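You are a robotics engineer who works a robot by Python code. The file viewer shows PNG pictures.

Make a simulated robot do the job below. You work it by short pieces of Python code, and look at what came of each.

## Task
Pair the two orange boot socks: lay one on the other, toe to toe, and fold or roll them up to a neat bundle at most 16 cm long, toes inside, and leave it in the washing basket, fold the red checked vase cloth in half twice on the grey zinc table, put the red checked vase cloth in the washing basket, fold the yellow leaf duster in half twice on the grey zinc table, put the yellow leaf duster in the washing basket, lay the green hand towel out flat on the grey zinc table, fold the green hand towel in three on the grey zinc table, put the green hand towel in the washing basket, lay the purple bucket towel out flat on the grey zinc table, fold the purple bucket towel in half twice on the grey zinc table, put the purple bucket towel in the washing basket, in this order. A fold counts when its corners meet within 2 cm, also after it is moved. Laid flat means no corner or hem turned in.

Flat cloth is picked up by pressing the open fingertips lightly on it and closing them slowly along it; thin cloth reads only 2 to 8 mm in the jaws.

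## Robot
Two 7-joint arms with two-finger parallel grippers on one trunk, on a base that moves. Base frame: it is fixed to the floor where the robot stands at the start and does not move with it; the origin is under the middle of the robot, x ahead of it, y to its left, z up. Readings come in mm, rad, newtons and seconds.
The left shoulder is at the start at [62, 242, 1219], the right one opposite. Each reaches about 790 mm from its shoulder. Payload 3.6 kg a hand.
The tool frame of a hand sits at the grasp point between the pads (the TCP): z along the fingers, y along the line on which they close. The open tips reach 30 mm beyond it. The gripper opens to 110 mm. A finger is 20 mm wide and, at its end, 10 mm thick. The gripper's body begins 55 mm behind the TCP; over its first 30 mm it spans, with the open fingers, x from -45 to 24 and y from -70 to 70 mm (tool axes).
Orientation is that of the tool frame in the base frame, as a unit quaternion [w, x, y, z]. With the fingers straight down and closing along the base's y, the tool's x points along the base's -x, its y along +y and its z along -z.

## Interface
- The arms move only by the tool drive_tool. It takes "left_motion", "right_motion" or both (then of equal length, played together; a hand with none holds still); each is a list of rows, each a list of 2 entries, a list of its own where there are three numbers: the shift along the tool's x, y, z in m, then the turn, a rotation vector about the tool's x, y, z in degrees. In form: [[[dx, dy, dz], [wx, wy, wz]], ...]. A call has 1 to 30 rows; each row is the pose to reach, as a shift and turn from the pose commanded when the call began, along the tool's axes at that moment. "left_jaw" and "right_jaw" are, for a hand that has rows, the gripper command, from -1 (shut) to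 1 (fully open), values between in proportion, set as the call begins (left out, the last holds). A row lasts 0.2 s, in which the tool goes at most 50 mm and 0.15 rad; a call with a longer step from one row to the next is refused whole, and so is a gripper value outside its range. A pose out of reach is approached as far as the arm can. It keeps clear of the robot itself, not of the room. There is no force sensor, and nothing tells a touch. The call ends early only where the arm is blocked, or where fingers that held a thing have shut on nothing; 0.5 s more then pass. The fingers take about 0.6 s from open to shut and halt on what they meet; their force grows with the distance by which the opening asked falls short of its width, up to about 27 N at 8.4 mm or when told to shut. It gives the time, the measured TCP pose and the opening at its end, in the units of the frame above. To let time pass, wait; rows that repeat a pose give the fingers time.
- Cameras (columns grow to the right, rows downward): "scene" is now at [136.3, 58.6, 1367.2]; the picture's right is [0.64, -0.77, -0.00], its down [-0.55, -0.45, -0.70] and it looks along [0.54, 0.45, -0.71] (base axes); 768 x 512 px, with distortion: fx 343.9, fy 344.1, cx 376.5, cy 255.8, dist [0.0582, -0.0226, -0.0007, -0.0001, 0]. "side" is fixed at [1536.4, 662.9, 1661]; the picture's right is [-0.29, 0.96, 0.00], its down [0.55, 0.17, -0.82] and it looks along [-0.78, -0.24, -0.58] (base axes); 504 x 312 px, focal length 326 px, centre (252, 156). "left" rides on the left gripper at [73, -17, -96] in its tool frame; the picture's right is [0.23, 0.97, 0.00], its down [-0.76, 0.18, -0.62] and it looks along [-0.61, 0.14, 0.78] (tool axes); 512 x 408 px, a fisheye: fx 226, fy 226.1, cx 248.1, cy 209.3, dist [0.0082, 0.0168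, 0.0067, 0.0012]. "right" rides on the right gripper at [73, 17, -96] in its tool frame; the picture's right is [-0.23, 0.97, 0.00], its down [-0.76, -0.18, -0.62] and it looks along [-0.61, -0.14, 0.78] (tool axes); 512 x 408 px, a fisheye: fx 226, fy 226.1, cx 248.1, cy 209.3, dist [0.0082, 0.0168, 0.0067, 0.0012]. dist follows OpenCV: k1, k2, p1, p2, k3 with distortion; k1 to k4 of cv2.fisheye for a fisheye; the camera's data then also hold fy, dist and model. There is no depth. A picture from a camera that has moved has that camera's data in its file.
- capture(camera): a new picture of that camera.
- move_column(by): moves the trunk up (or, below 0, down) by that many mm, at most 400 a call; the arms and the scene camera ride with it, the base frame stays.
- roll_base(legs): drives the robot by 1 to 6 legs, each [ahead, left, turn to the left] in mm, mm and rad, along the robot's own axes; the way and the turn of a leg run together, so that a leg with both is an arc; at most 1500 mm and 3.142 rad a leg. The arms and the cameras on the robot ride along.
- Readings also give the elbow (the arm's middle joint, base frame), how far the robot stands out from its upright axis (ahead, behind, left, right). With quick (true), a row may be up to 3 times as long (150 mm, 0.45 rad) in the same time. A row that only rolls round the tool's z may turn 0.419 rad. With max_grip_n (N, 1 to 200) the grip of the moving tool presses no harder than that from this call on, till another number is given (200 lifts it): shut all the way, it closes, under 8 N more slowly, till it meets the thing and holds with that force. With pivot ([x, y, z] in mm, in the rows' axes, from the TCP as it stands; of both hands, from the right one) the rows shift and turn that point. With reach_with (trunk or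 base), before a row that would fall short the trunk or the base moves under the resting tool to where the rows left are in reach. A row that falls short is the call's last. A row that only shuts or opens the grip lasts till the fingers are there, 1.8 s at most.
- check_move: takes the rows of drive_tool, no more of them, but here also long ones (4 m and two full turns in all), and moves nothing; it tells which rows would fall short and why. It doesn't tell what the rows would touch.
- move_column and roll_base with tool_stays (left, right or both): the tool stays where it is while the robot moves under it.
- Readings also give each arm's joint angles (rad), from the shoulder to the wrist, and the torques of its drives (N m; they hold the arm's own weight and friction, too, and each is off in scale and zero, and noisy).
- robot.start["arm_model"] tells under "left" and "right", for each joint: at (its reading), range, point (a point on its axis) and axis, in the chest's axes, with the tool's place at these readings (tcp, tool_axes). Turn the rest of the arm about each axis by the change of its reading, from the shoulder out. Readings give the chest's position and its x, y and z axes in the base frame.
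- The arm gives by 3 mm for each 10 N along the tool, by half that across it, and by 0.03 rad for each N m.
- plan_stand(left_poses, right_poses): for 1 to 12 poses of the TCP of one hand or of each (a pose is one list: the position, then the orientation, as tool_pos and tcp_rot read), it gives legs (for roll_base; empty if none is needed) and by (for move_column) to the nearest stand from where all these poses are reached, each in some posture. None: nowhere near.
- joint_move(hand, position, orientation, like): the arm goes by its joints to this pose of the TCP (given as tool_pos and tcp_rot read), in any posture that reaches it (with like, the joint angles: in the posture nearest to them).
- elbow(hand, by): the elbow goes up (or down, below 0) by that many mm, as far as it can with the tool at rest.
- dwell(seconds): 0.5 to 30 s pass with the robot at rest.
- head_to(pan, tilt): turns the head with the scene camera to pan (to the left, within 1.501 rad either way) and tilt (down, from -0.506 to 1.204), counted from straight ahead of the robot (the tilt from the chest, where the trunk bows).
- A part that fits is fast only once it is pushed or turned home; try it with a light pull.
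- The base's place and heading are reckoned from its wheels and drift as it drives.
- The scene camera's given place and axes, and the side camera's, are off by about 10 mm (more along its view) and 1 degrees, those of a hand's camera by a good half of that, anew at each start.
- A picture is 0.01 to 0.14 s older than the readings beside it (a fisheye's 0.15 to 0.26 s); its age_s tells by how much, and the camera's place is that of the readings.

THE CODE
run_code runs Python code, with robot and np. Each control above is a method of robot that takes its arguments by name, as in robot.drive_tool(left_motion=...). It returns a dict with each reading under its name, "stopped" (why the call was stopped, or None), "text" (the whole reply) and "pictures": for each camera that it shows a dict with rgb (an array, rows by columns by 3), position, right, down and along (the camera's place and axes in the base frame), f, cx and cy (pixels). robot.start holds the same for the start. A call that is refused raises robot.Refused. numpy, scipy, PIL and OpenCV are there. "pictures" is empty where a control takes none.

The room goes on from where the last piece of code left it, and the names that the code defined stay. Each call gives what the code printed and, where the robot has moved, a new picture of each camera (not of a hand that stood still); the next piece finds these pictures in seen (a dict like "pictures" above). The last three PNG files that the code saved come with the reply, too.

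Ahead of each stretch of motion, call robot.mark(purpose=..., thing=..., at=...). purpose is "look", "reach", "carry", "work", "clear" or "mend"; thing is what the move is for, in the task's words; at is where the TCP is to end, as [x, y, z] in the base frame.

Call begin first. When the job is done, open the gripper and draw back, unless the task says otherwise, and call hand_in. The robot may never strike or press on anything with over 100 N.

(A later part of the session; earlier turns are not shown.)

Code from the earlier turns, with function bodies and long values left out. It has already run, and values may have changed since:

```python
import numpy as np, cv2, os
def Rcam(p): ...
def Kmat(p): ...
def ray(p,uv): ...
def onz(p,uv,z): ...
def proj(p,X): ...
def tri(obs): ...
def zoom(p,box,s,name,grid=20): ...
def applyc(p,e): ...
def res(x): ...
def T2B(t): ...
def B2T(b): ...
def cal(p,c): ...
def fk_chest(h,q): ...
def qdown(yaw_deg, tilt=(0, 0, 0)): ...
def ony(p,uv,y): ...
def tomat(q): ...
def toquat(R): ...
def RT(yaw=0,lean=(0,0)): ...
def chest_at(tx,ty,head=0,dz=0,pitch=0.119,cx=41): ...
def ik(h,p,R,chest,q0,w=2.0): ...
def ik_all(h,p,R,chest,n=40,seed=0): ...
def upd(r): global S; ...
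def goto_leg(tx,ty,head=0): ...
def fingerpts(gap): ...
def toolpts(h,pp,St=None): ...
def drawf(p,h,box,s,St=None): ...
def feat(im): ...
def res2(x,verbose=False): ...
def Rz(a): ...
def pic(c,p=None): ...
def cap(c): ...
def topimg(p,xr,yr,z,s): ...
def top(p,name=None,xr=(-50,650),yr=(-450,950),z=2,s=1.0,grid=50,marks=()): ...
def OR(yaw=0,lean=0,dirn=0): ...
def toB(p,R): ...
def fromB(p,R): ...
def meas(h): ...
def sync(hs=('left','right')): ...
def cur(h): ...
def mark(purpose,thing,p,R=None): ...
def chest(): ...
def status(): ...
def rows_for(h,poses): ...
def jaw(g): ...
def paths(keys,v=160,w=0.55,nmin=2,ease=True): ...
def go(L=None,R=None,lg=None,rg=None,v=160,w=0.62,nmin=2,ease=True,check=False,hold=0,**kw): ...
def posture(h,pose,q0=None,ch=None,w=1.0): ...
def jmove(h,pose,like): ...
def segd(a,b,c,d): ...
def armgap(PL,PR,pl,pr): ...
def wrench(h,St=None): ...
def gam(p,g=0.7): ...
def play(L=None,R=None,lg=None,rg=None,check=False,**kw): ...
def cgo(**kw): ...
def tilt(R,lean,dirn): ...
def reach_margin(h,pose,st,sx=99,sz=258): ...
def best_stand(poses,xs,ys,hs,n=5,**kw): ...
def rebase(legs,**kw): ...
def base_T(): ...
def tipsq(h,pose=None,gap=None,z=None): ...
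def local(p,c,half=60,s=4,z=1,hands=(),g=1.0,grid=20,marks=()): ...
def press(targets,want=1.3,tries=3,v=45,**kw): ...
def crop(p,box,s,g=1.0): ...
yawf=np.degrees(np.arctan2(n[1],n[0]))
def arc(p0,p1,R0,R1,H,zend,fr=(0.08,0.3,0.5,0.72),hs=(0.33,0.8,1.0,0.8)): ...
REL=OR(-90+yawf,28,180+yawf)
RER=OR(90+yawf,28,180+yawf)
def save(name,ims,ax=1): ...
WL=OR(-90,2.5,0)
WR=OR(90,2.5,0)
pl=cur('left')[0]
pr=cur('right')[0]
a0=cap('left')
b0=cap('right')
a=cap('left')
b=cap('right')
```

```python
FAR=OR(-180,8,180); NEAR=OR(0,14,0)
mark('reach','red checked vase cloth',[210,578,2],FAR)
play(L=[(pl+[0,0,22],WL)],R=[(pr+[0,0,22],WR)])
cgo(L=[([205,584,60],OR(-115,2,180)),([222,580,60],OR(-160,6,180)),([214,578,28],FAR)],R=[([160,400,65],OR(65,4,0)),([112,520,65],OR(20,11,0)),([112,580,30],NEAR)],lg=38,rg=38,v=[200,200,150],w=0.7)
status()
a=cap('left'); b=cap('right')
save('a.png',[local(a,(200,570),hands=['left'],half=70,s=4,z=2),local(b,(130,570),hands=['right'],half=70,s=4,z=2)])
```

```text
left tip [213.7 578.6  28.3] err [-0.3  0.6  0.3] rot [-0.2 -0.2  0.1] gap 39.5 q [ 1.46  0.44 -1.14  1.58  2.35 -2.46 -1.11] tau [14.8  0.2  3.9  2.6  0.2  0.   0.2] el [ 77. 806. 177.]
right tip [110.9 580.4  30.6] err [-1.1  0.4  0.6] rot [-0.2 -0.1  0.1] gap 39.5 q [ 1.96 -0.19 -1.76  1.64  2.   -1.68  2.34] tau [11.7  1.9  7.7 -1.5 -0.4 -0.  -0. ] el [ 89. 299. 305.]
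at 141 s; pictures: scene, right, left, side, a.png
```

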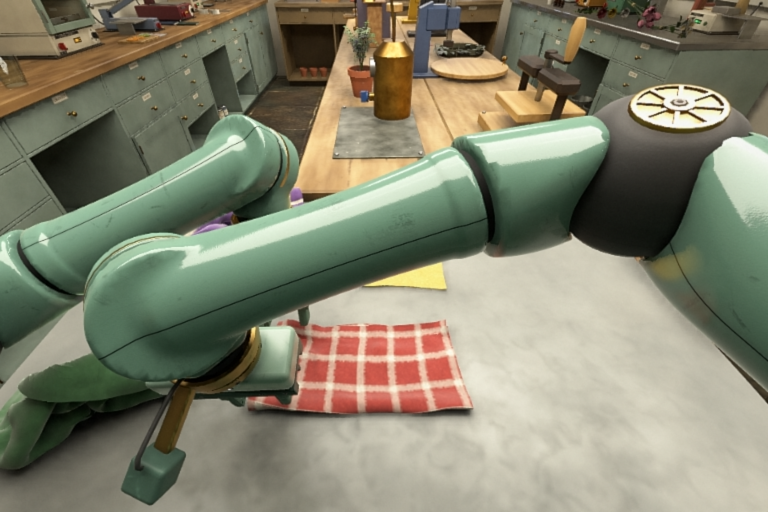

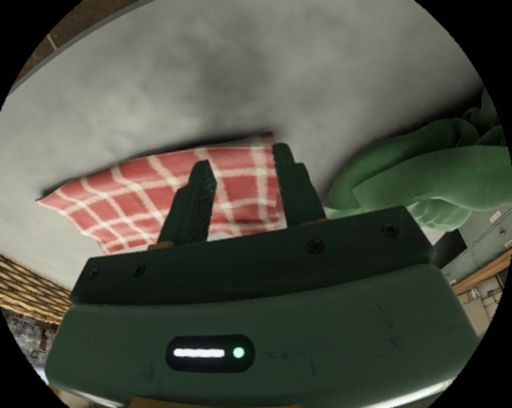

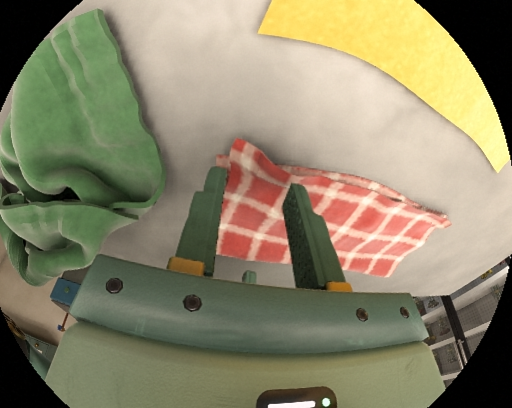

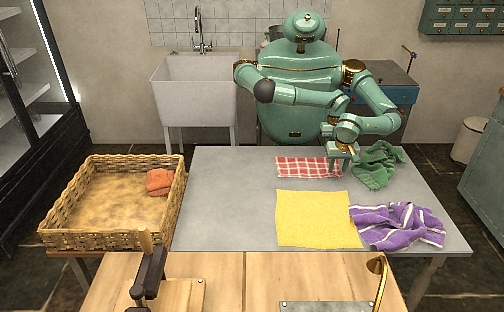

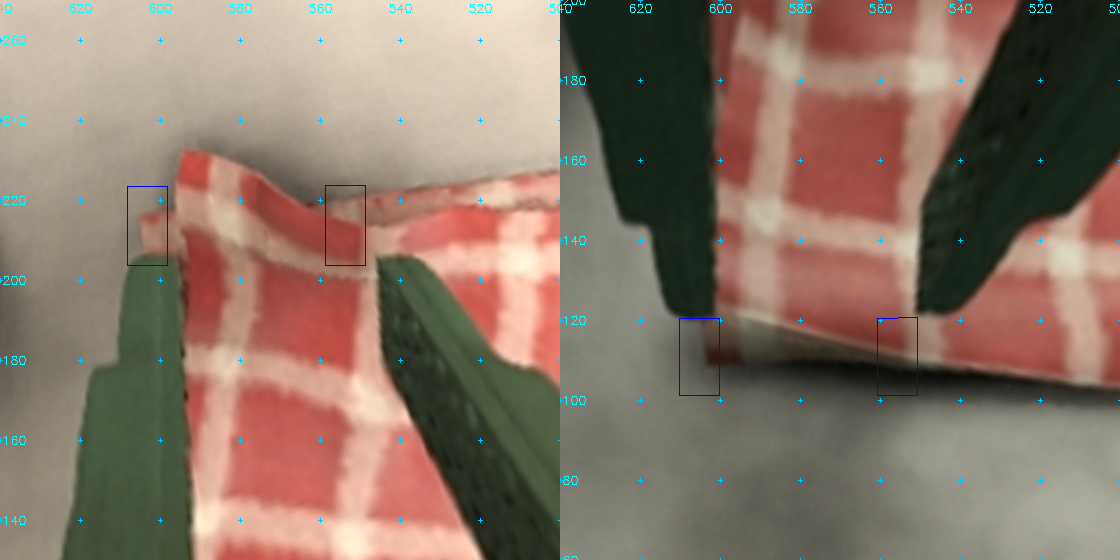

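```python
mark('mend','red checked vase cloth',[206,552,4],FAR)
cgo(L=[([207,553,20],FAR)],lg=24,v=90,max_grip_n=20)
a0=cap('left')
go(L=[([206,552,4.4],FAR)],v=45)
a1=cap('left')
play(L=[cur('left')],lg=0,max_grip_n=20)
status(); a=cap('left')
save('a.png',[crop(p,(170,120,350,240),2.6) for p in(a0,a1,a)])
```

```text
left tip [206.1 552.3   5.4] err [0.1 0.3 1. ] rot [0.  0.1 0.1] gap 2.3 q [ 1.42  0.38 -1.16  1.57  2.27 -2.42 -1.1 ] tau [13.9 -0.3  3.6  2.9  0.1  0.2  0. ] el [ 79. 787. 162.]
right tip [111.  580.3  30.6] err [-1.   0.3  0.6] rot [0.2 0.  0.2] gap 39.5 q [ 1.95 -0.18 -1.75  1.64  1.99 -1.68  2.34] tau [12.2  1.5  7.5 -1.5 -0.4 -0.  -0. ] el [ 89. 298. 304.]
at 144 s; pictures: scene, left, side, a.png
```

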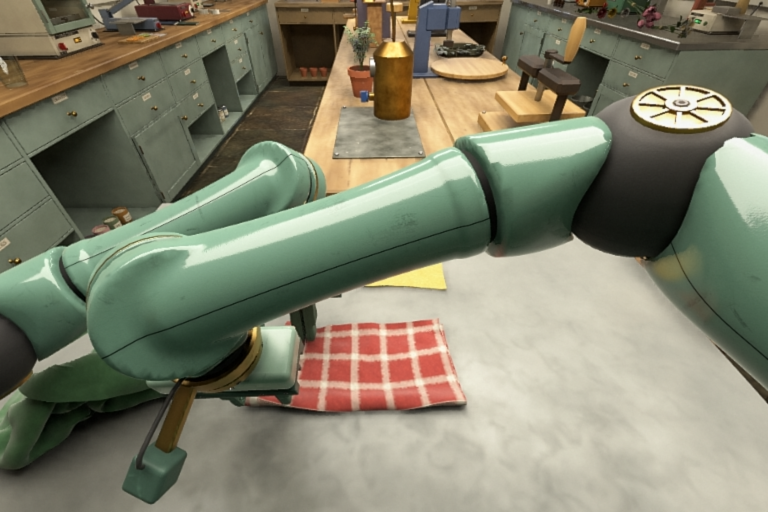

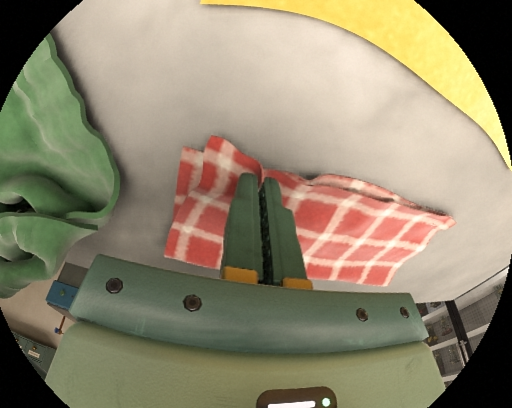

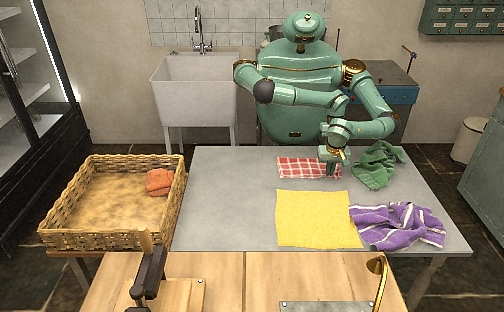

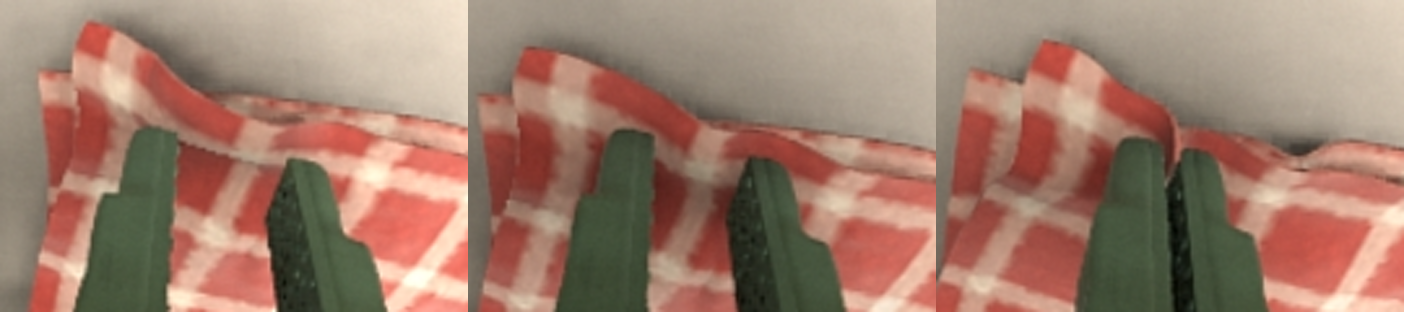

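```python
save('a.png',[crop(a0,(170,115,260,190),6),crop(a1,(160,120,250,195),6)])
save('b.png',[local(a,(200,570),hands=['left'],half=70,s=4,z=2),local(cap('right'),(130,570),hands=['right'],half=70,s=4,z=2)])
print(a0['position'],a1['position'])
```

```text
[297.647681   573.75901184 126.96645729] [297.2258677  572.73290416 111.96471933]
at 144 s; pictures: a.png, b.png
```

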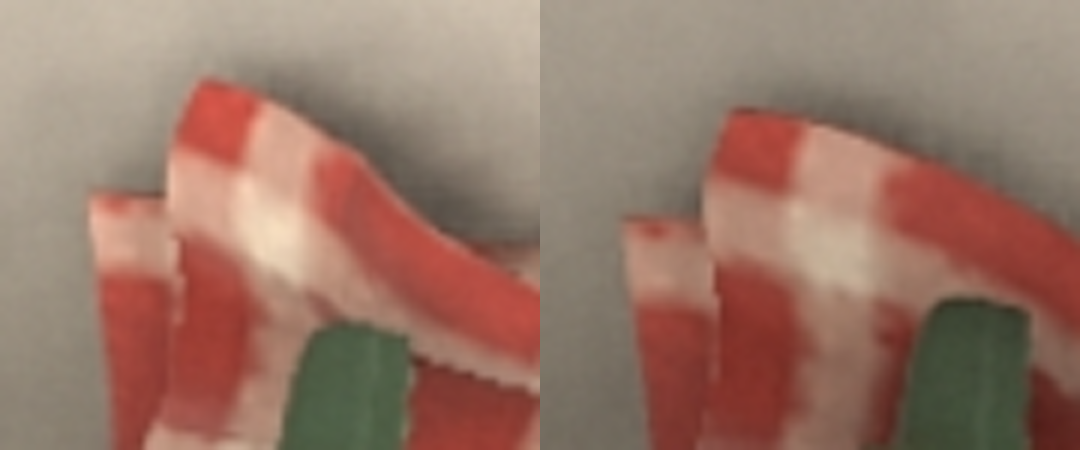

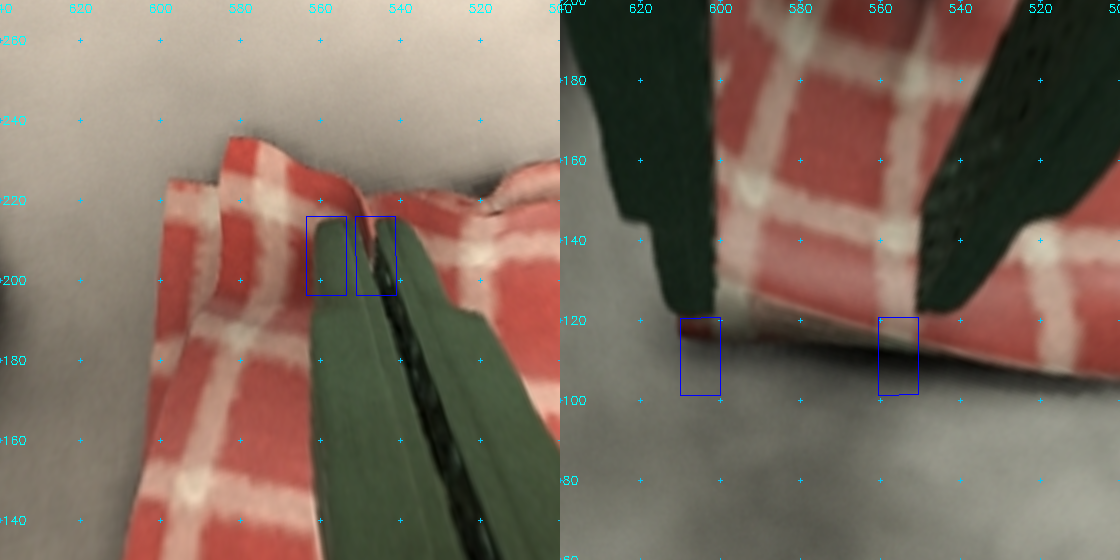

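```python
go(L=[([205,553,14],FAR),([193,557,12],FAR)],v=40)
a=cap('left'); status()
save('b.png',[local(a,(200,560),hands=['left'],half=70,s=4,z=2),crop(a,(150,110,400,250),3)])
```

```text
left tip [193.4 557.1  12.2] err [0.4 0.1 0.2] rot [0.  0.1 0.1] gap 2.3 q [ 1.43  0.42 -1.18  1.64  2.31 -2.41 -1.06] tau [14.4  0.3  4.3  2.8  0.1  0.1  0.1] el [ 77. 798. 167.]
right tip [111.1 580.3  30.6] err [-0.9  0.3  0.6] rot [0.2 0.  0.2] gap 39.5 q [ 1.95 -0.18 -1.75  1.64  1.99 -1.68  2.34] tau [12.1  1.6  7.4 -1.4 -0.4 -0.1  0. ] el [ 89. 298. 304.]
at 145 s; pictures: scene, left, side, b.png
```

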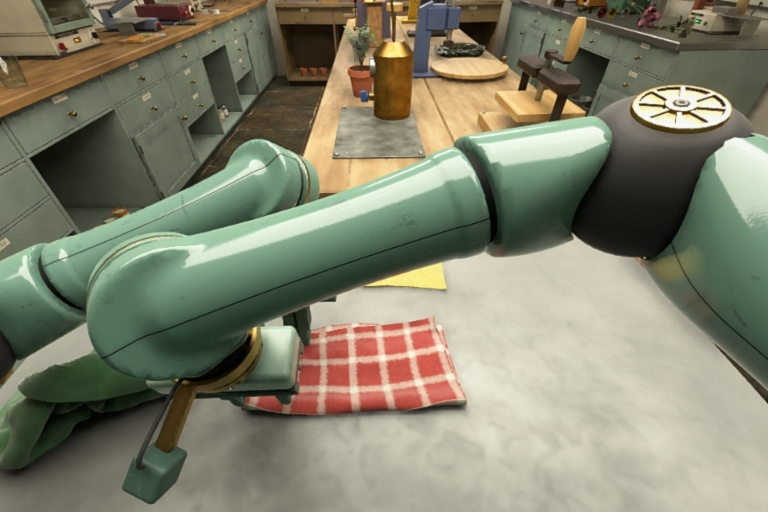

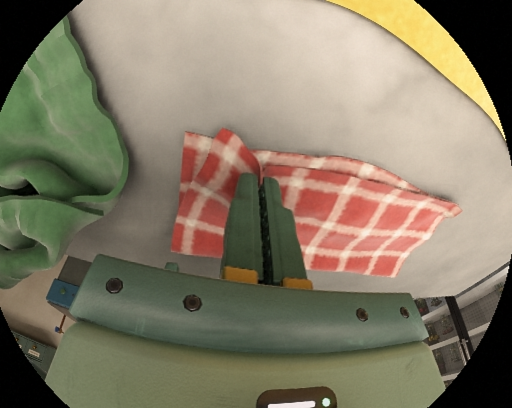

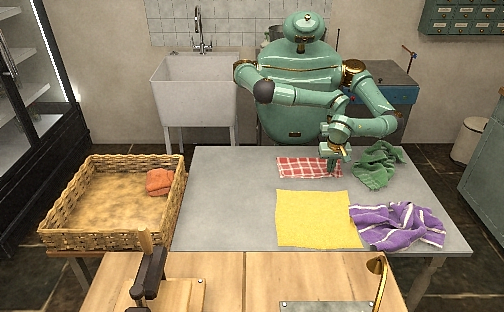

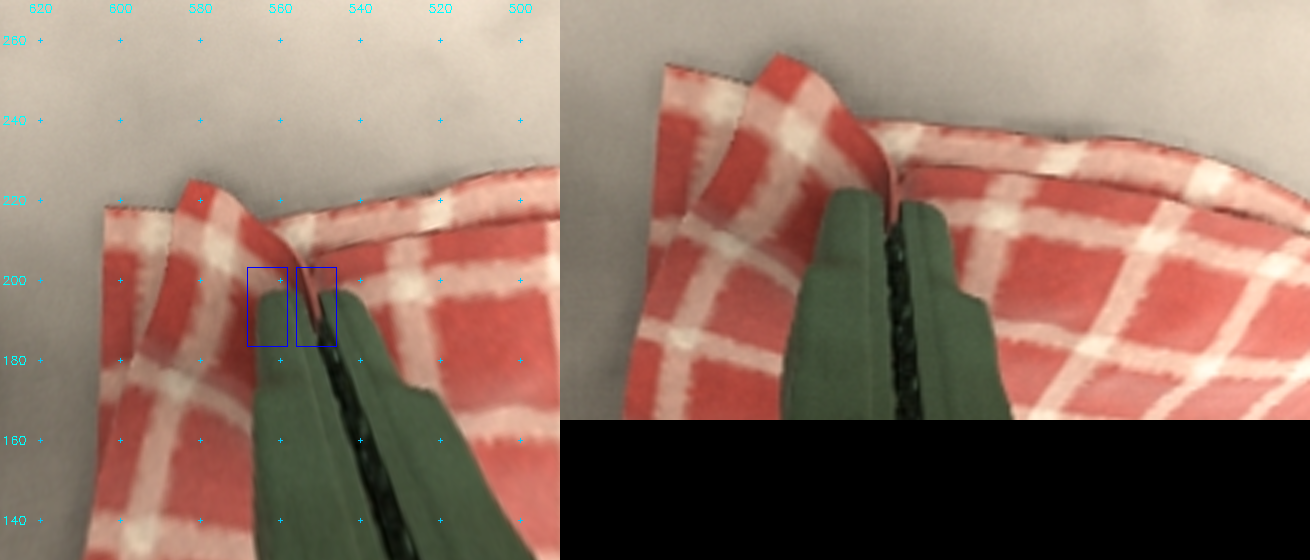

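```python
go(L=[([192,558,4.2],FAR)],v=40)
play(L=[([192,562,4.2],FAR)],lg=34,max_grip_n=7)
a1=cap('left')
go(L=[([194,564,16],FAR),([205,578,24],FAR)],lg=38,v=60)
a=cap('left'); status()
save('b.png',[local(a1,(200,560),half=70,s=4,z=2),local(a,(200,560),hands=['left'],half=70,s=4,z=2)])
save('a.png',[local(cap('right'),(130,570),hands=['right'],half=70,s=4,z=2),local(cap('scene'),(165,400),half=93,s=3,z=2)])
```

```text
left tip [205.2 579.   24.1] err [0.2 1.  0.1] rot [-0.1  0.1 -0. ] gap 38.2 q [ 1.46  0.46 -1.17  1.62  2.35 -2.42 -1.11] tau [14.8  0.8  4.8  2.7  0.   0.1  0.1] el [ 76. 812. 178.]
right tip [111.2 580.7  30.6] err [-0.8  0.7  0.6] rot [0.2 0.  0.2] gap 39.5 q [ 1.95 -0.18 -1.75  1.64  1.99 -1.68  2.34] tau [11.9  1.3  7.6 -1.5 -0.4 -0.1 -0. ] el [ 89. 298. 304.]
at 148 s; pictures: scene, left, side, b.png, a.png
```

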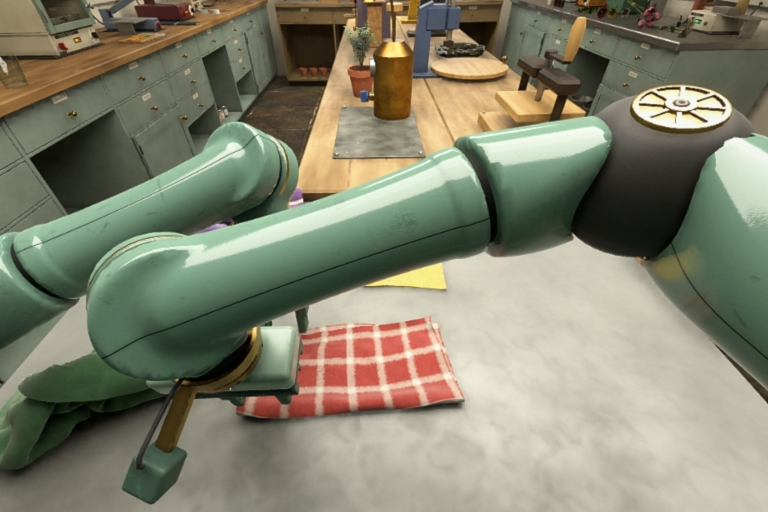

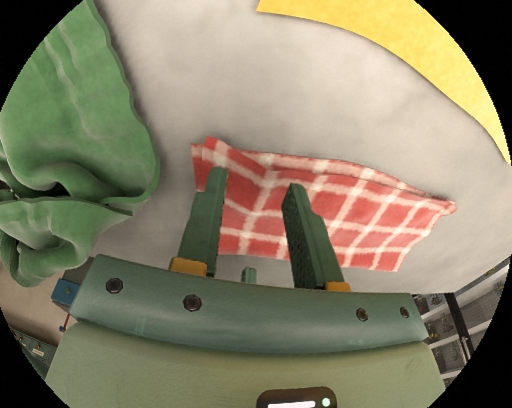

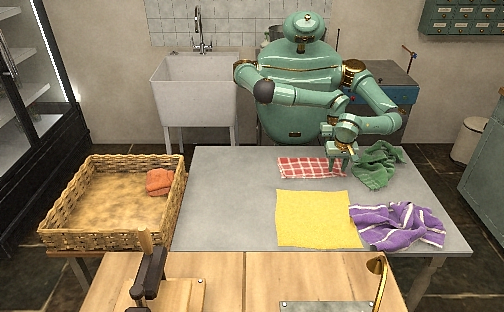

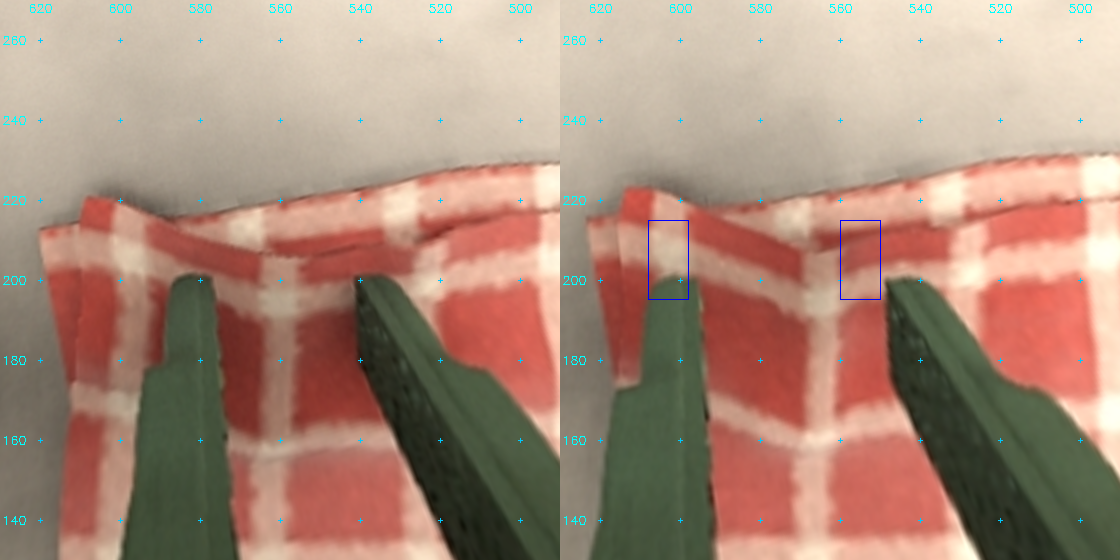

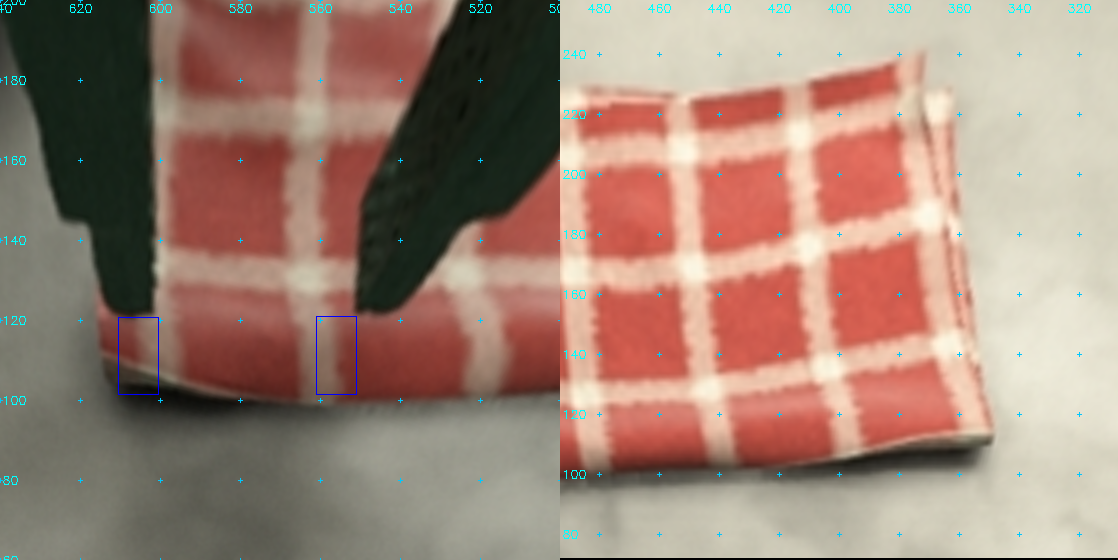

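```python
sc=cap('scene'); b=cap('right')
zoom(a,(425,180,475,230),10,'a.png',grid=10); zoom(sc,(405,300,455,350),10,'b.png',grid=10); zoom(cap('side'),(268,145,308,185),12,'c.png',grid=10)
```

```text
at 148 s; pictures: a.png, b.png, c.png
```

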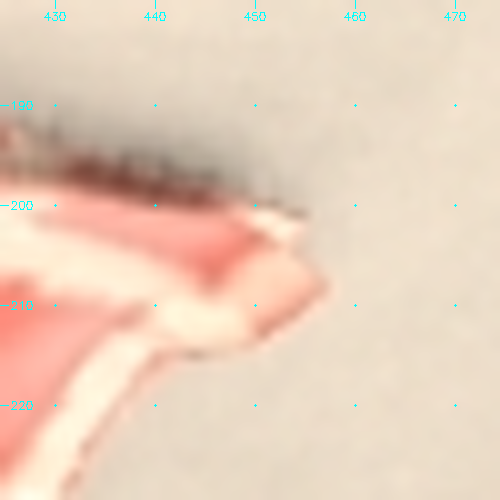

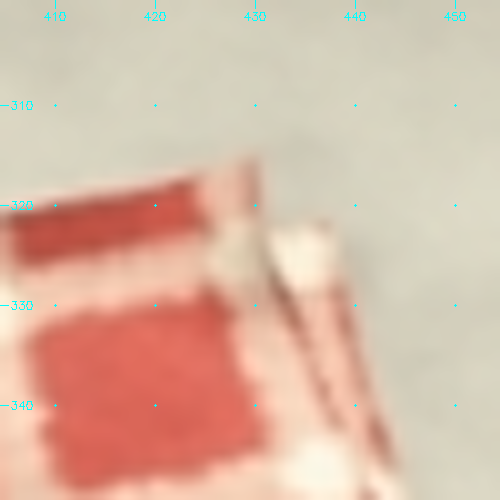

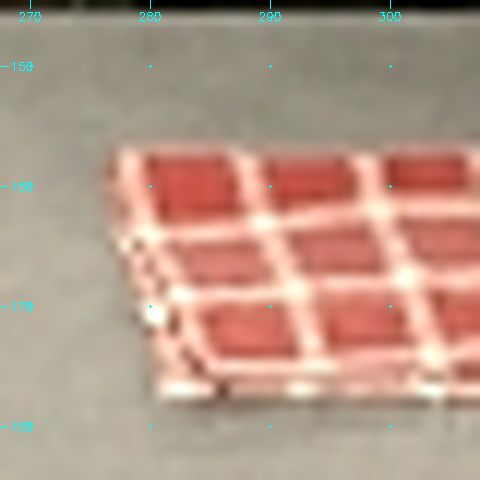

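```python
T1=tri([(sc,(430.3,314.8)),(a,(457.5,208))]); B1=tri([(sc,(437.5,321.5)),(a,(455,201))]); print(T1,B1,np.linalg.norm(T1[0]-B1[0]))
```

```text
(array([231.35651851, 374.40490332,  12.35032142]), [1.7095929394871314, 1.709592939487104]) (array([230.25165932, 362.70261622,  -1.92613536]), [1.8808333082738, 1.88083330827379]) 18.492740619522774
at 148 s; pictures: none, as the robot has not moved
```

```python
SQ=OR(-176,2.7,94)
mark('mend','red checked vase cloth',[216,378,3],SQ)
cgo(L=[([215,480,45],OR(-178,4,180)),([216,378,22],SQ)],lg=24,v=170)
a0=cap('left')
save('a.png',[local(a0,(205,385),hands=['left'],half=50,s=5,z=1.5)]); status()
```

```text
left tip [215.9 377.9  21.5] err [-0.1 -0.1 -0.5] rot [-0. -0. -0.] gap 23.1 q [ 2.13 -0.22 -2.17  1.15  2.6  -1.42 -1.52] tau [14.8  2.9  3.1 -4.5 -0.1 -0.1  0.1] el [ 81. 603. 343.]
right tip [111.  580.6  30.3] err [-1.   0.6  0.3] rot [0.2 0.  0.2] gap 39.5 q [ 1.96 -0.18 -1.75  1.64  2.   -1.68  2.34] tau [12.7  2.1  7.6 -1.2 -0.3 -0.2  0. ] el [ 89. 299. 304.]
at 152 s; pictures: scene, left, side, a.png
```

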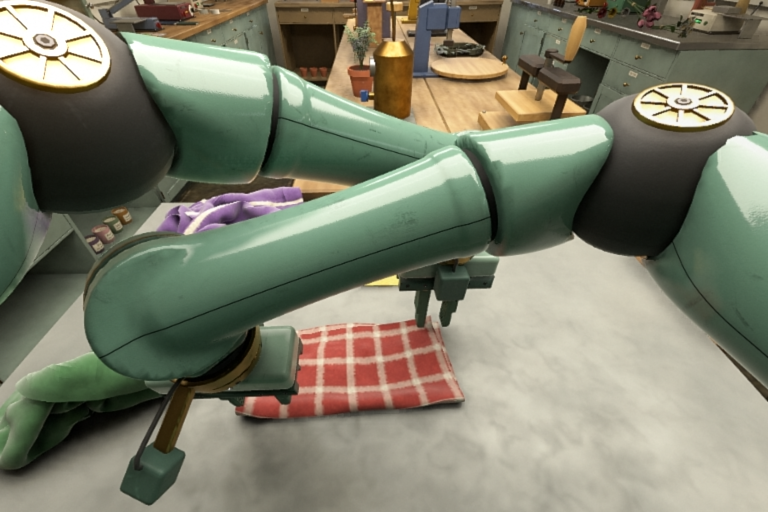

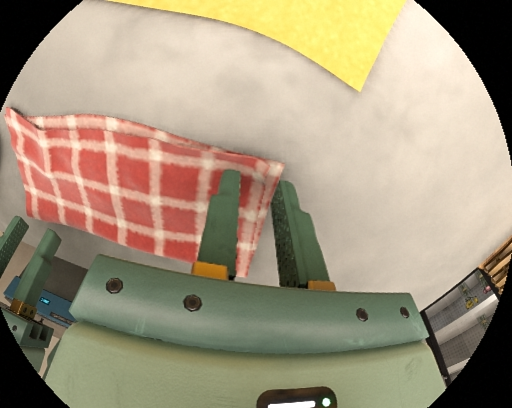

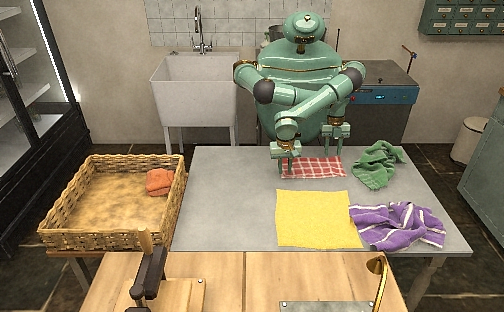

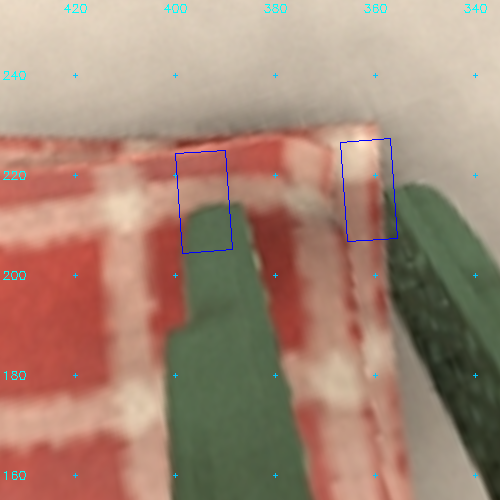

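```python
press({'left':([216,374],2.0,SQ)},want=1.5)
a0=cap('left')
play(L=[cur('left')],lg=14,max_grip_n=7)
a1=cap('left')
go(L=[([216,376,26],SQ)],v=90)
a=cap('left')
save('a.png',[local(p,(205,385),half=50,s=4.5,z=1.5) for p in (a0,a1,a)]); status()
```

```text
z {'left': 2.0} give {'left': np.float64(2.5)}
left tip [216.  376.4  26.3] err [0.  0.4 0.3] rot [ 0.1  0.2 -0. ] gap 13.0 q [ 2.16 -0.25 -2.22  1.13  2.66 -1.4  -1.57] tau [14.3  3.   2.4 -4.9 -0.   0.1  0. ] el [ 76. 595. 352.]
right tip [111.  580.4  30.7] err [-1.   0.4  0.7] rot [0.2 0.  0.2] gap 39.5 q [ 1.96 -0.18 -1.75  1.64  1.99 -1.68  2.34] tau [12.4  1.4  7.6 -1.5 -0.4 -0.1 -0. ] el [ 89. 298. 304.]
at 156 s; pictures: scene, left, side, a.png
```

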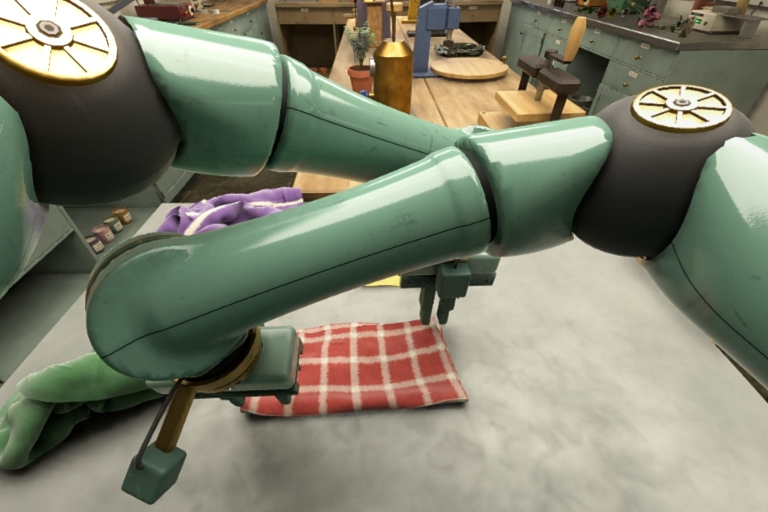

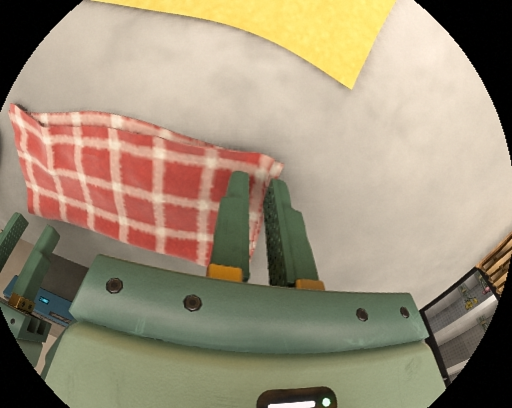

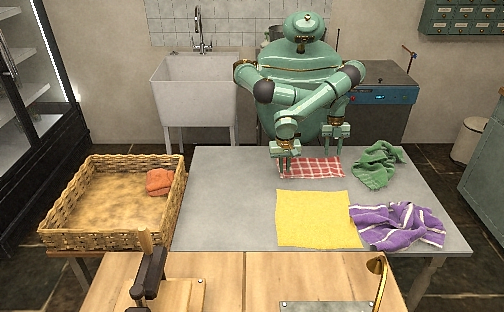

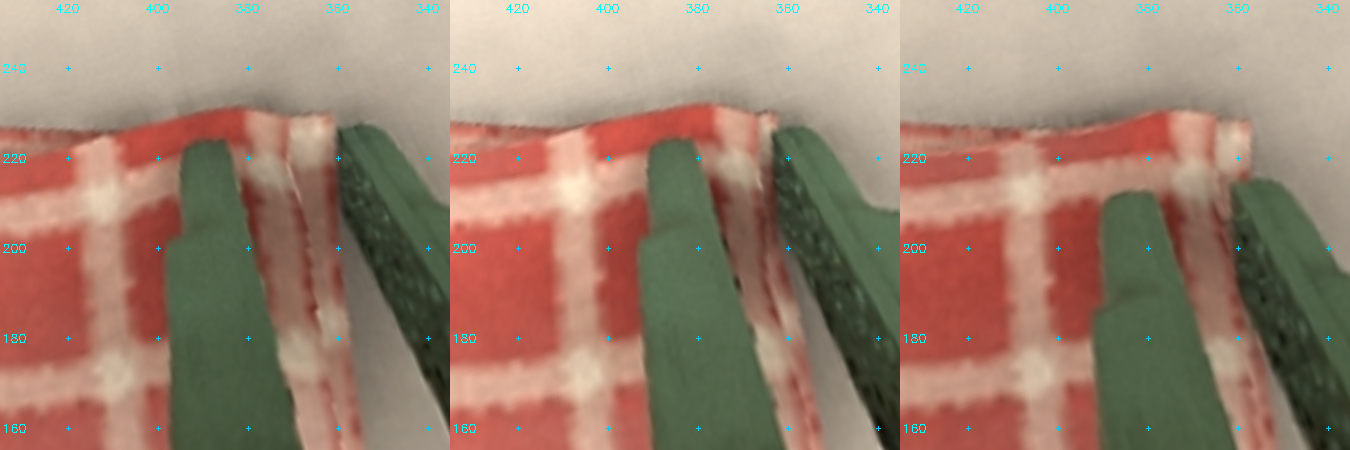

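```python
mark('reach','red checked vase cloth',[204,594,3],FAR)
cgo(L=[([212,490,45],OR(-179,6,180)),([204,594,26],FAR)],R=[([113,584,30],NEAR),([116,589,28],NEAR)],lg=42,rg=42,v=170)
a=cap('left'); b=cap('right'); status()
save('a.png',[local(a,(190,585),hands=['left'],half=60,s=4.5,z=2),local(b,(135,585),hands=['right'],half=60,s=4.5,z=2)])
```

```text
left tip [204.2 594.4  26.1] err [0.2 0.4 0.1] rot [-0.  -0.1 -0.1] gap 42.1 q [ 2.13  0.47 -2.1   1.65  2.44 -1.51 -1.7 ] tau [14.1  0.4  4.4 -1.6  0.1 -0.   0.2] el [ 74. 815. 342.]
right tip [115.4 589.1  28.8] err [-0.6  0.1  0.8] rot [0.2 0.  0.2] gap 42.4 q [ 1.95 -0.21 -1.75  1.6   1.99 -1.68  2.32] tau [12.4  2.   7.4 -1.5 -0.4 -0.  -0. ] el [ 87. 306. 300.]
at 158 s; pictures: scene, right, left, side, a.png
```

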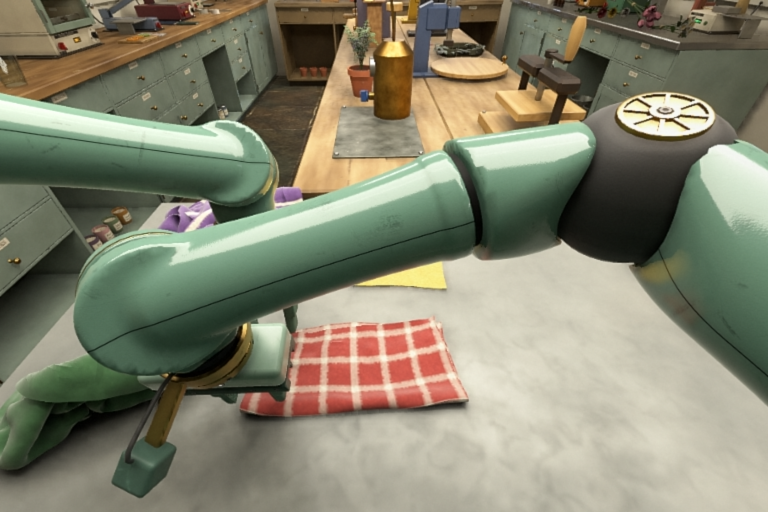

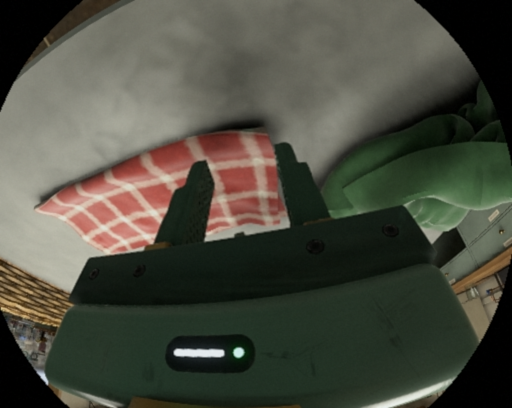

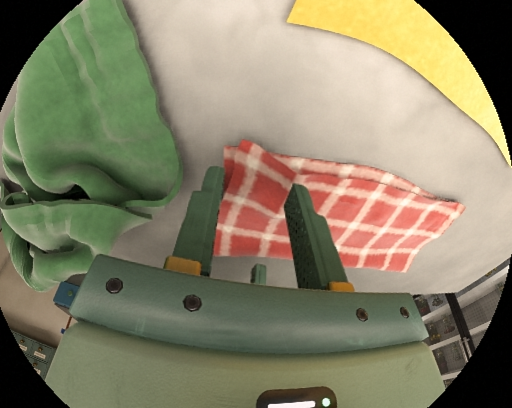

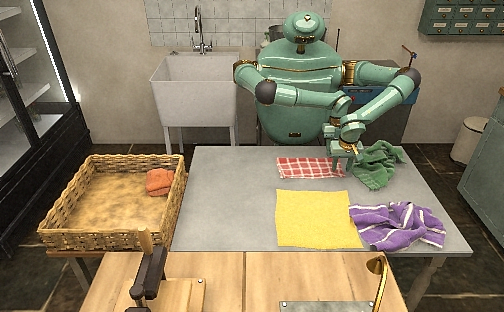

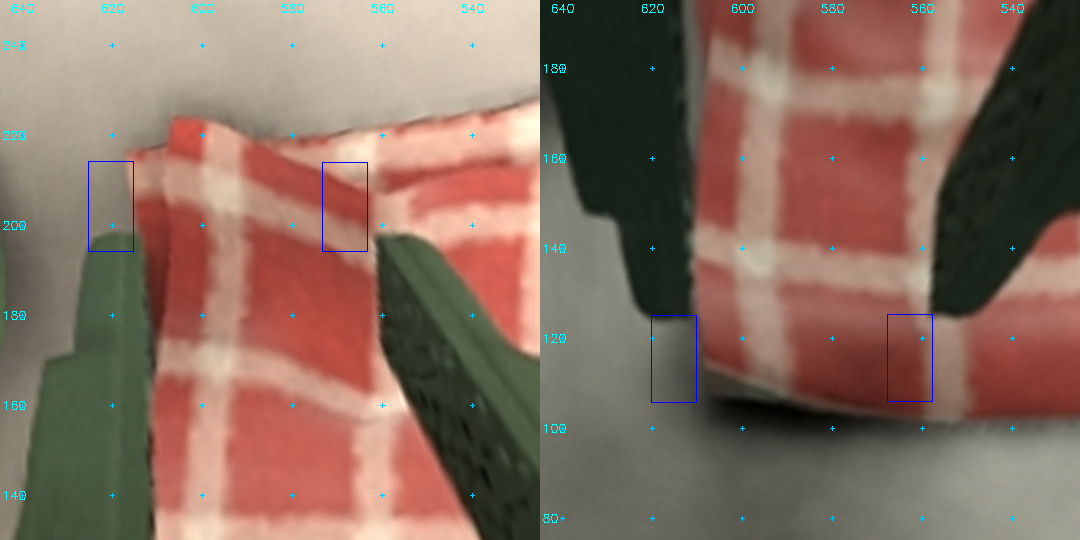

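```python
FARp=tilt(FAR,1.8,-90)
press({'left':([205,590],2.2,FARp),'right':([120,584],3.4,NEAR)},want=2.4)
a0=cap('left'); b0=cap('right')
play(L=[cur('left')],R=[cur('right')],lg=0,rg=0,max_grip_n=7)
a=cap('left'); b=cap('right'); status()
save('c.png',[np.hstack([crop(a0,(170,120,350,240),3.5),crop(b0,(160,100,340,220),3.5)]),np.hstack([crop(a,(170,120,350,240),3.5),crop(b,(160,100,340,220),3.5)])],0)
```

```text
z {'left': 2.2, 'right': 3.4} give {'left': np.float64(2.7), 'right': np.float64(2.5)}
left tip [204.8 590.    4.9] err [-0.2 -0.   2.7] rot [-0.2 -0.2  0.2] gap 11.2 q [ 2.07  0.48 -2.08  1.64  2.38 -1.46 -1.72] tau [12.1  0.6  3.2 -0.9 -0.  -0.1  0.1] el [ 77. 818. 324.]
right tip [119.4 584.6   6.3] err [-0.6  0.6  2.9] rot [ 0.2 -0.2  0.2] gap 2.3 q [ 1.9  -0.2  -1.79  1.6   1.93 -1.65  2.31] tau [10.9  0.5  6.5 -1.1 -0.3  0.   0. ] el [ 90. 303. 286.]
at 162 s; pictures: scene, right, left, side, c.png
```

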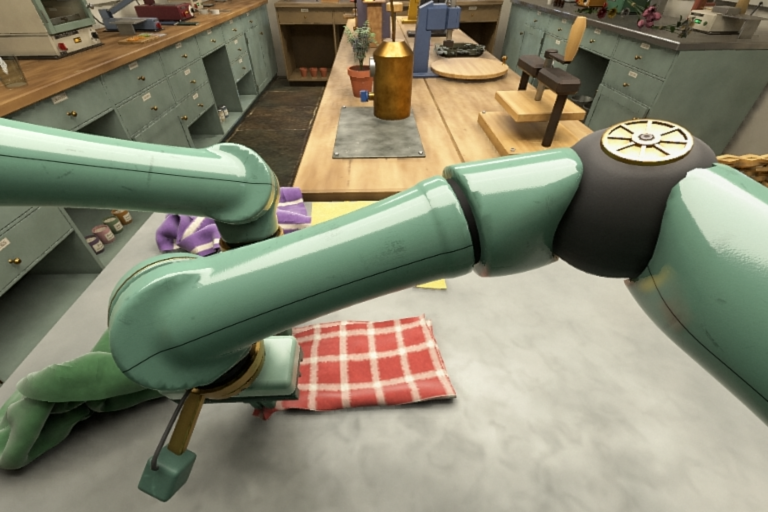

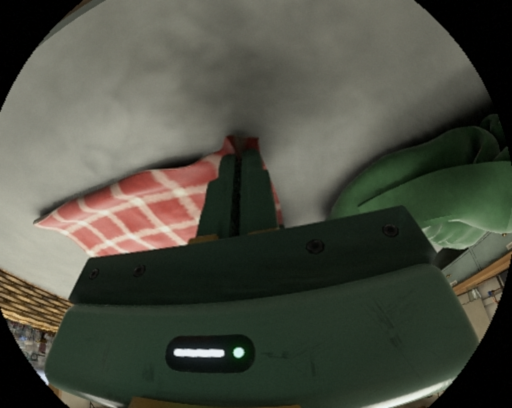

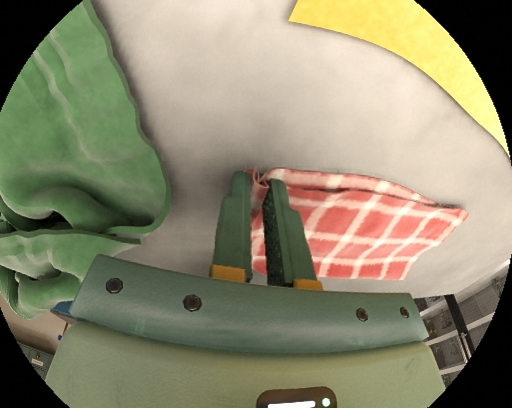

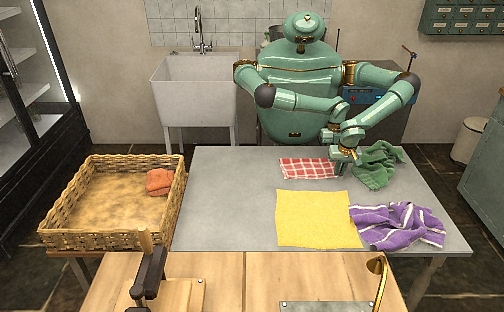

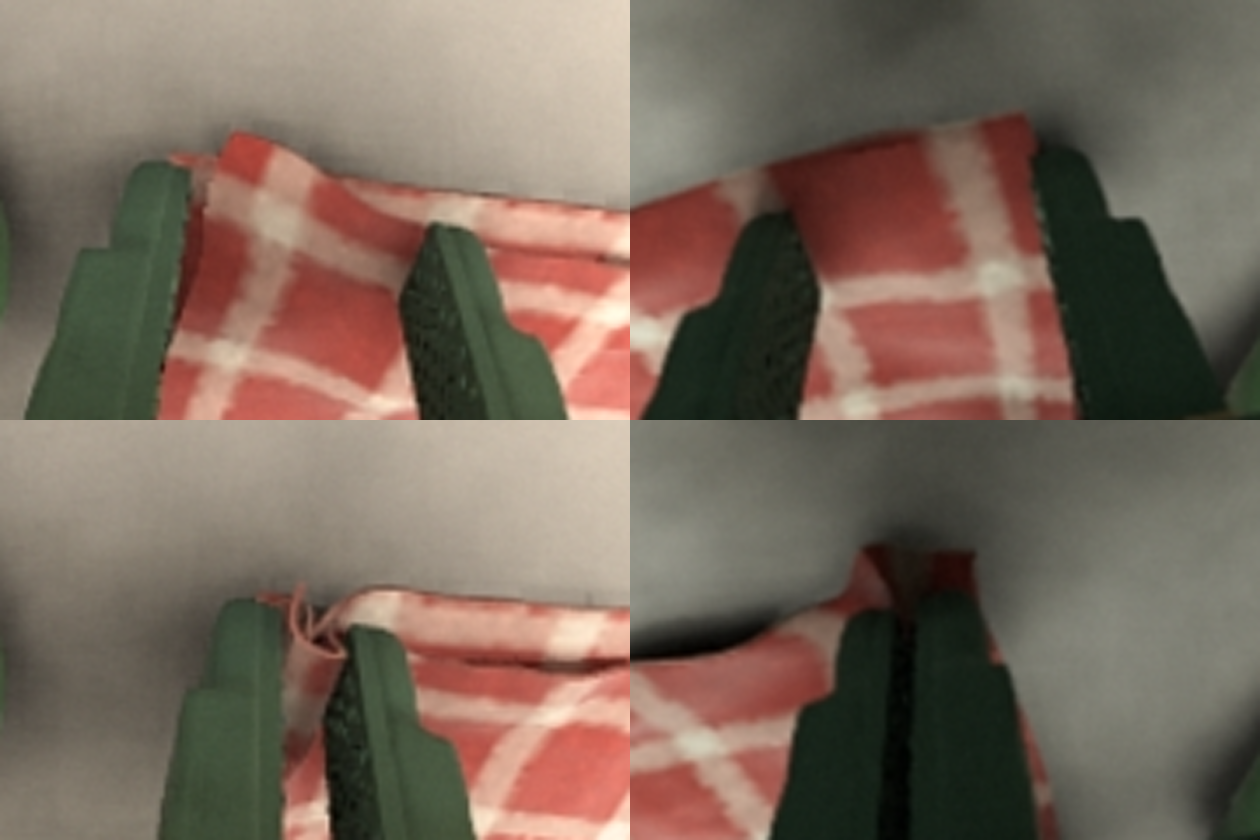

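```python
play(L=[([205,590,3.6],FARp)],R=[([120,584,4.6],NEAR)],lg=0,rg=0,max_grip_n=22)
status()
save('a.png',[local(cap('scene'),(170,400),half=80,s=4,z=2),local(cap('left'),(170,400),half=80,s=4,z=2)])
```

```text
left tip [205.  590.2   5. ] err [0.  0.2 1.4] rot [-0.3 -0.2  0.1] gap 9.6 q [ 2.07  0.48 -2.08  1.64  2.38 -1.46 -1.72] tau [13.   0.7  3.6 -2.  -0.2 -0.   0.1] el [ 77. 818. 324.]
right tip [119.1 584.9   6.1] err [-0.9  0.9  1.5] rot [ 0.2 -0.3  0.2] gap 2.3 q [ 1.9  -0.2  -1.79  1.6   1.93 -1.65  2.31] tau [11.1 -0.3  7.  -1.1 -0.1  0.1  0. ] el [ 90. 304. 286.]
at 163 s; pictures: scene, side, a.png
```

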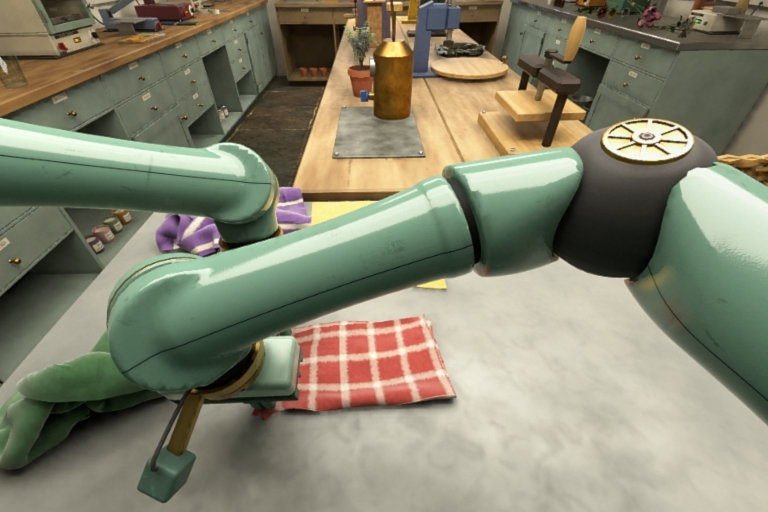

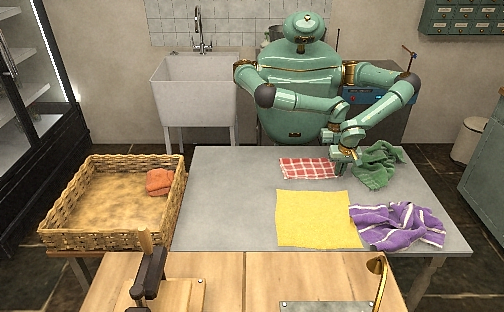

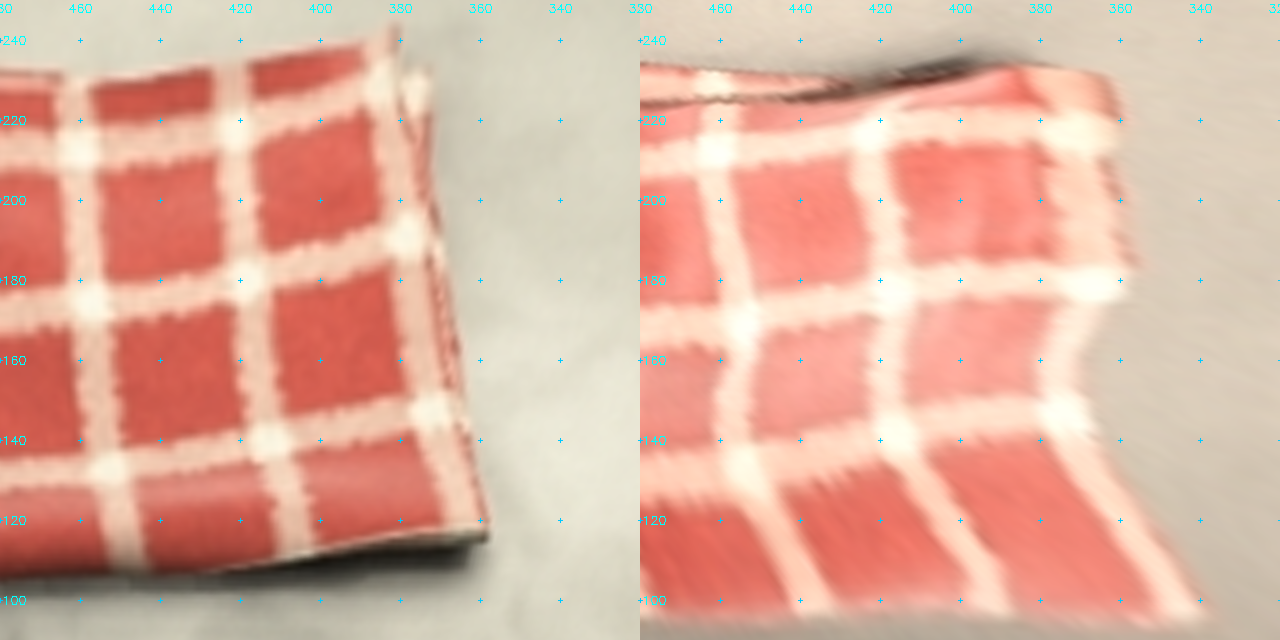

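```python
FE=tilt(OR(-174,8,186),14,96); NE=tilt(OR(6,14,6),14,96)
mark('work','red checked vase cloth',[217,417,10],FE)
L=arc(cur('left')[0],np.array([217,418,0.]),cur('left')[1],FE,82,24); R=arc(cur('right')[0],np.array([131,406,0.]),cur('right')[1],NE,84,26)
cgo(L=L,R=R,v=100)
status(); a=cap('left'); b=cap('right')
save('a.png',[local(a,(180,430),hands=['left'],half=80,s=4,z=2),local(b,(160,420),hands=['right'],half=80,s=4,z=2)])
save('c.png',[crop(a,(150,110,370,250),3),crop(b,(130,80,350,220),3)])
```

```text
left tip [216.7 418.1  23.8] err [-0.3  0.1 -0.2] rot [ 0.1  0.  -0.1] gap 9.4 q [ 1.88 -0.2  -1.86  0.91  2.57 -2.05 -1.25] tau [14.6  2.1  3.3 -2.6 -0.2 -0.2  0.2] el [ 93. 607. 280.]
right tip [130.2 406.   27.3] err [-0.8  0.   1.3] rot [-0.3 -0.2  0.1] gap 2.3 q [ 1.77  0.6  -1.64  2.21  1.71 -1.51  2.01] tau [12.2 -0.5  7.   0.2 -0.   0.1 -0. ] el [ 63.  61. 252.]
at 166 s; pictures: scene, right, left, side, a.png, c.png
```

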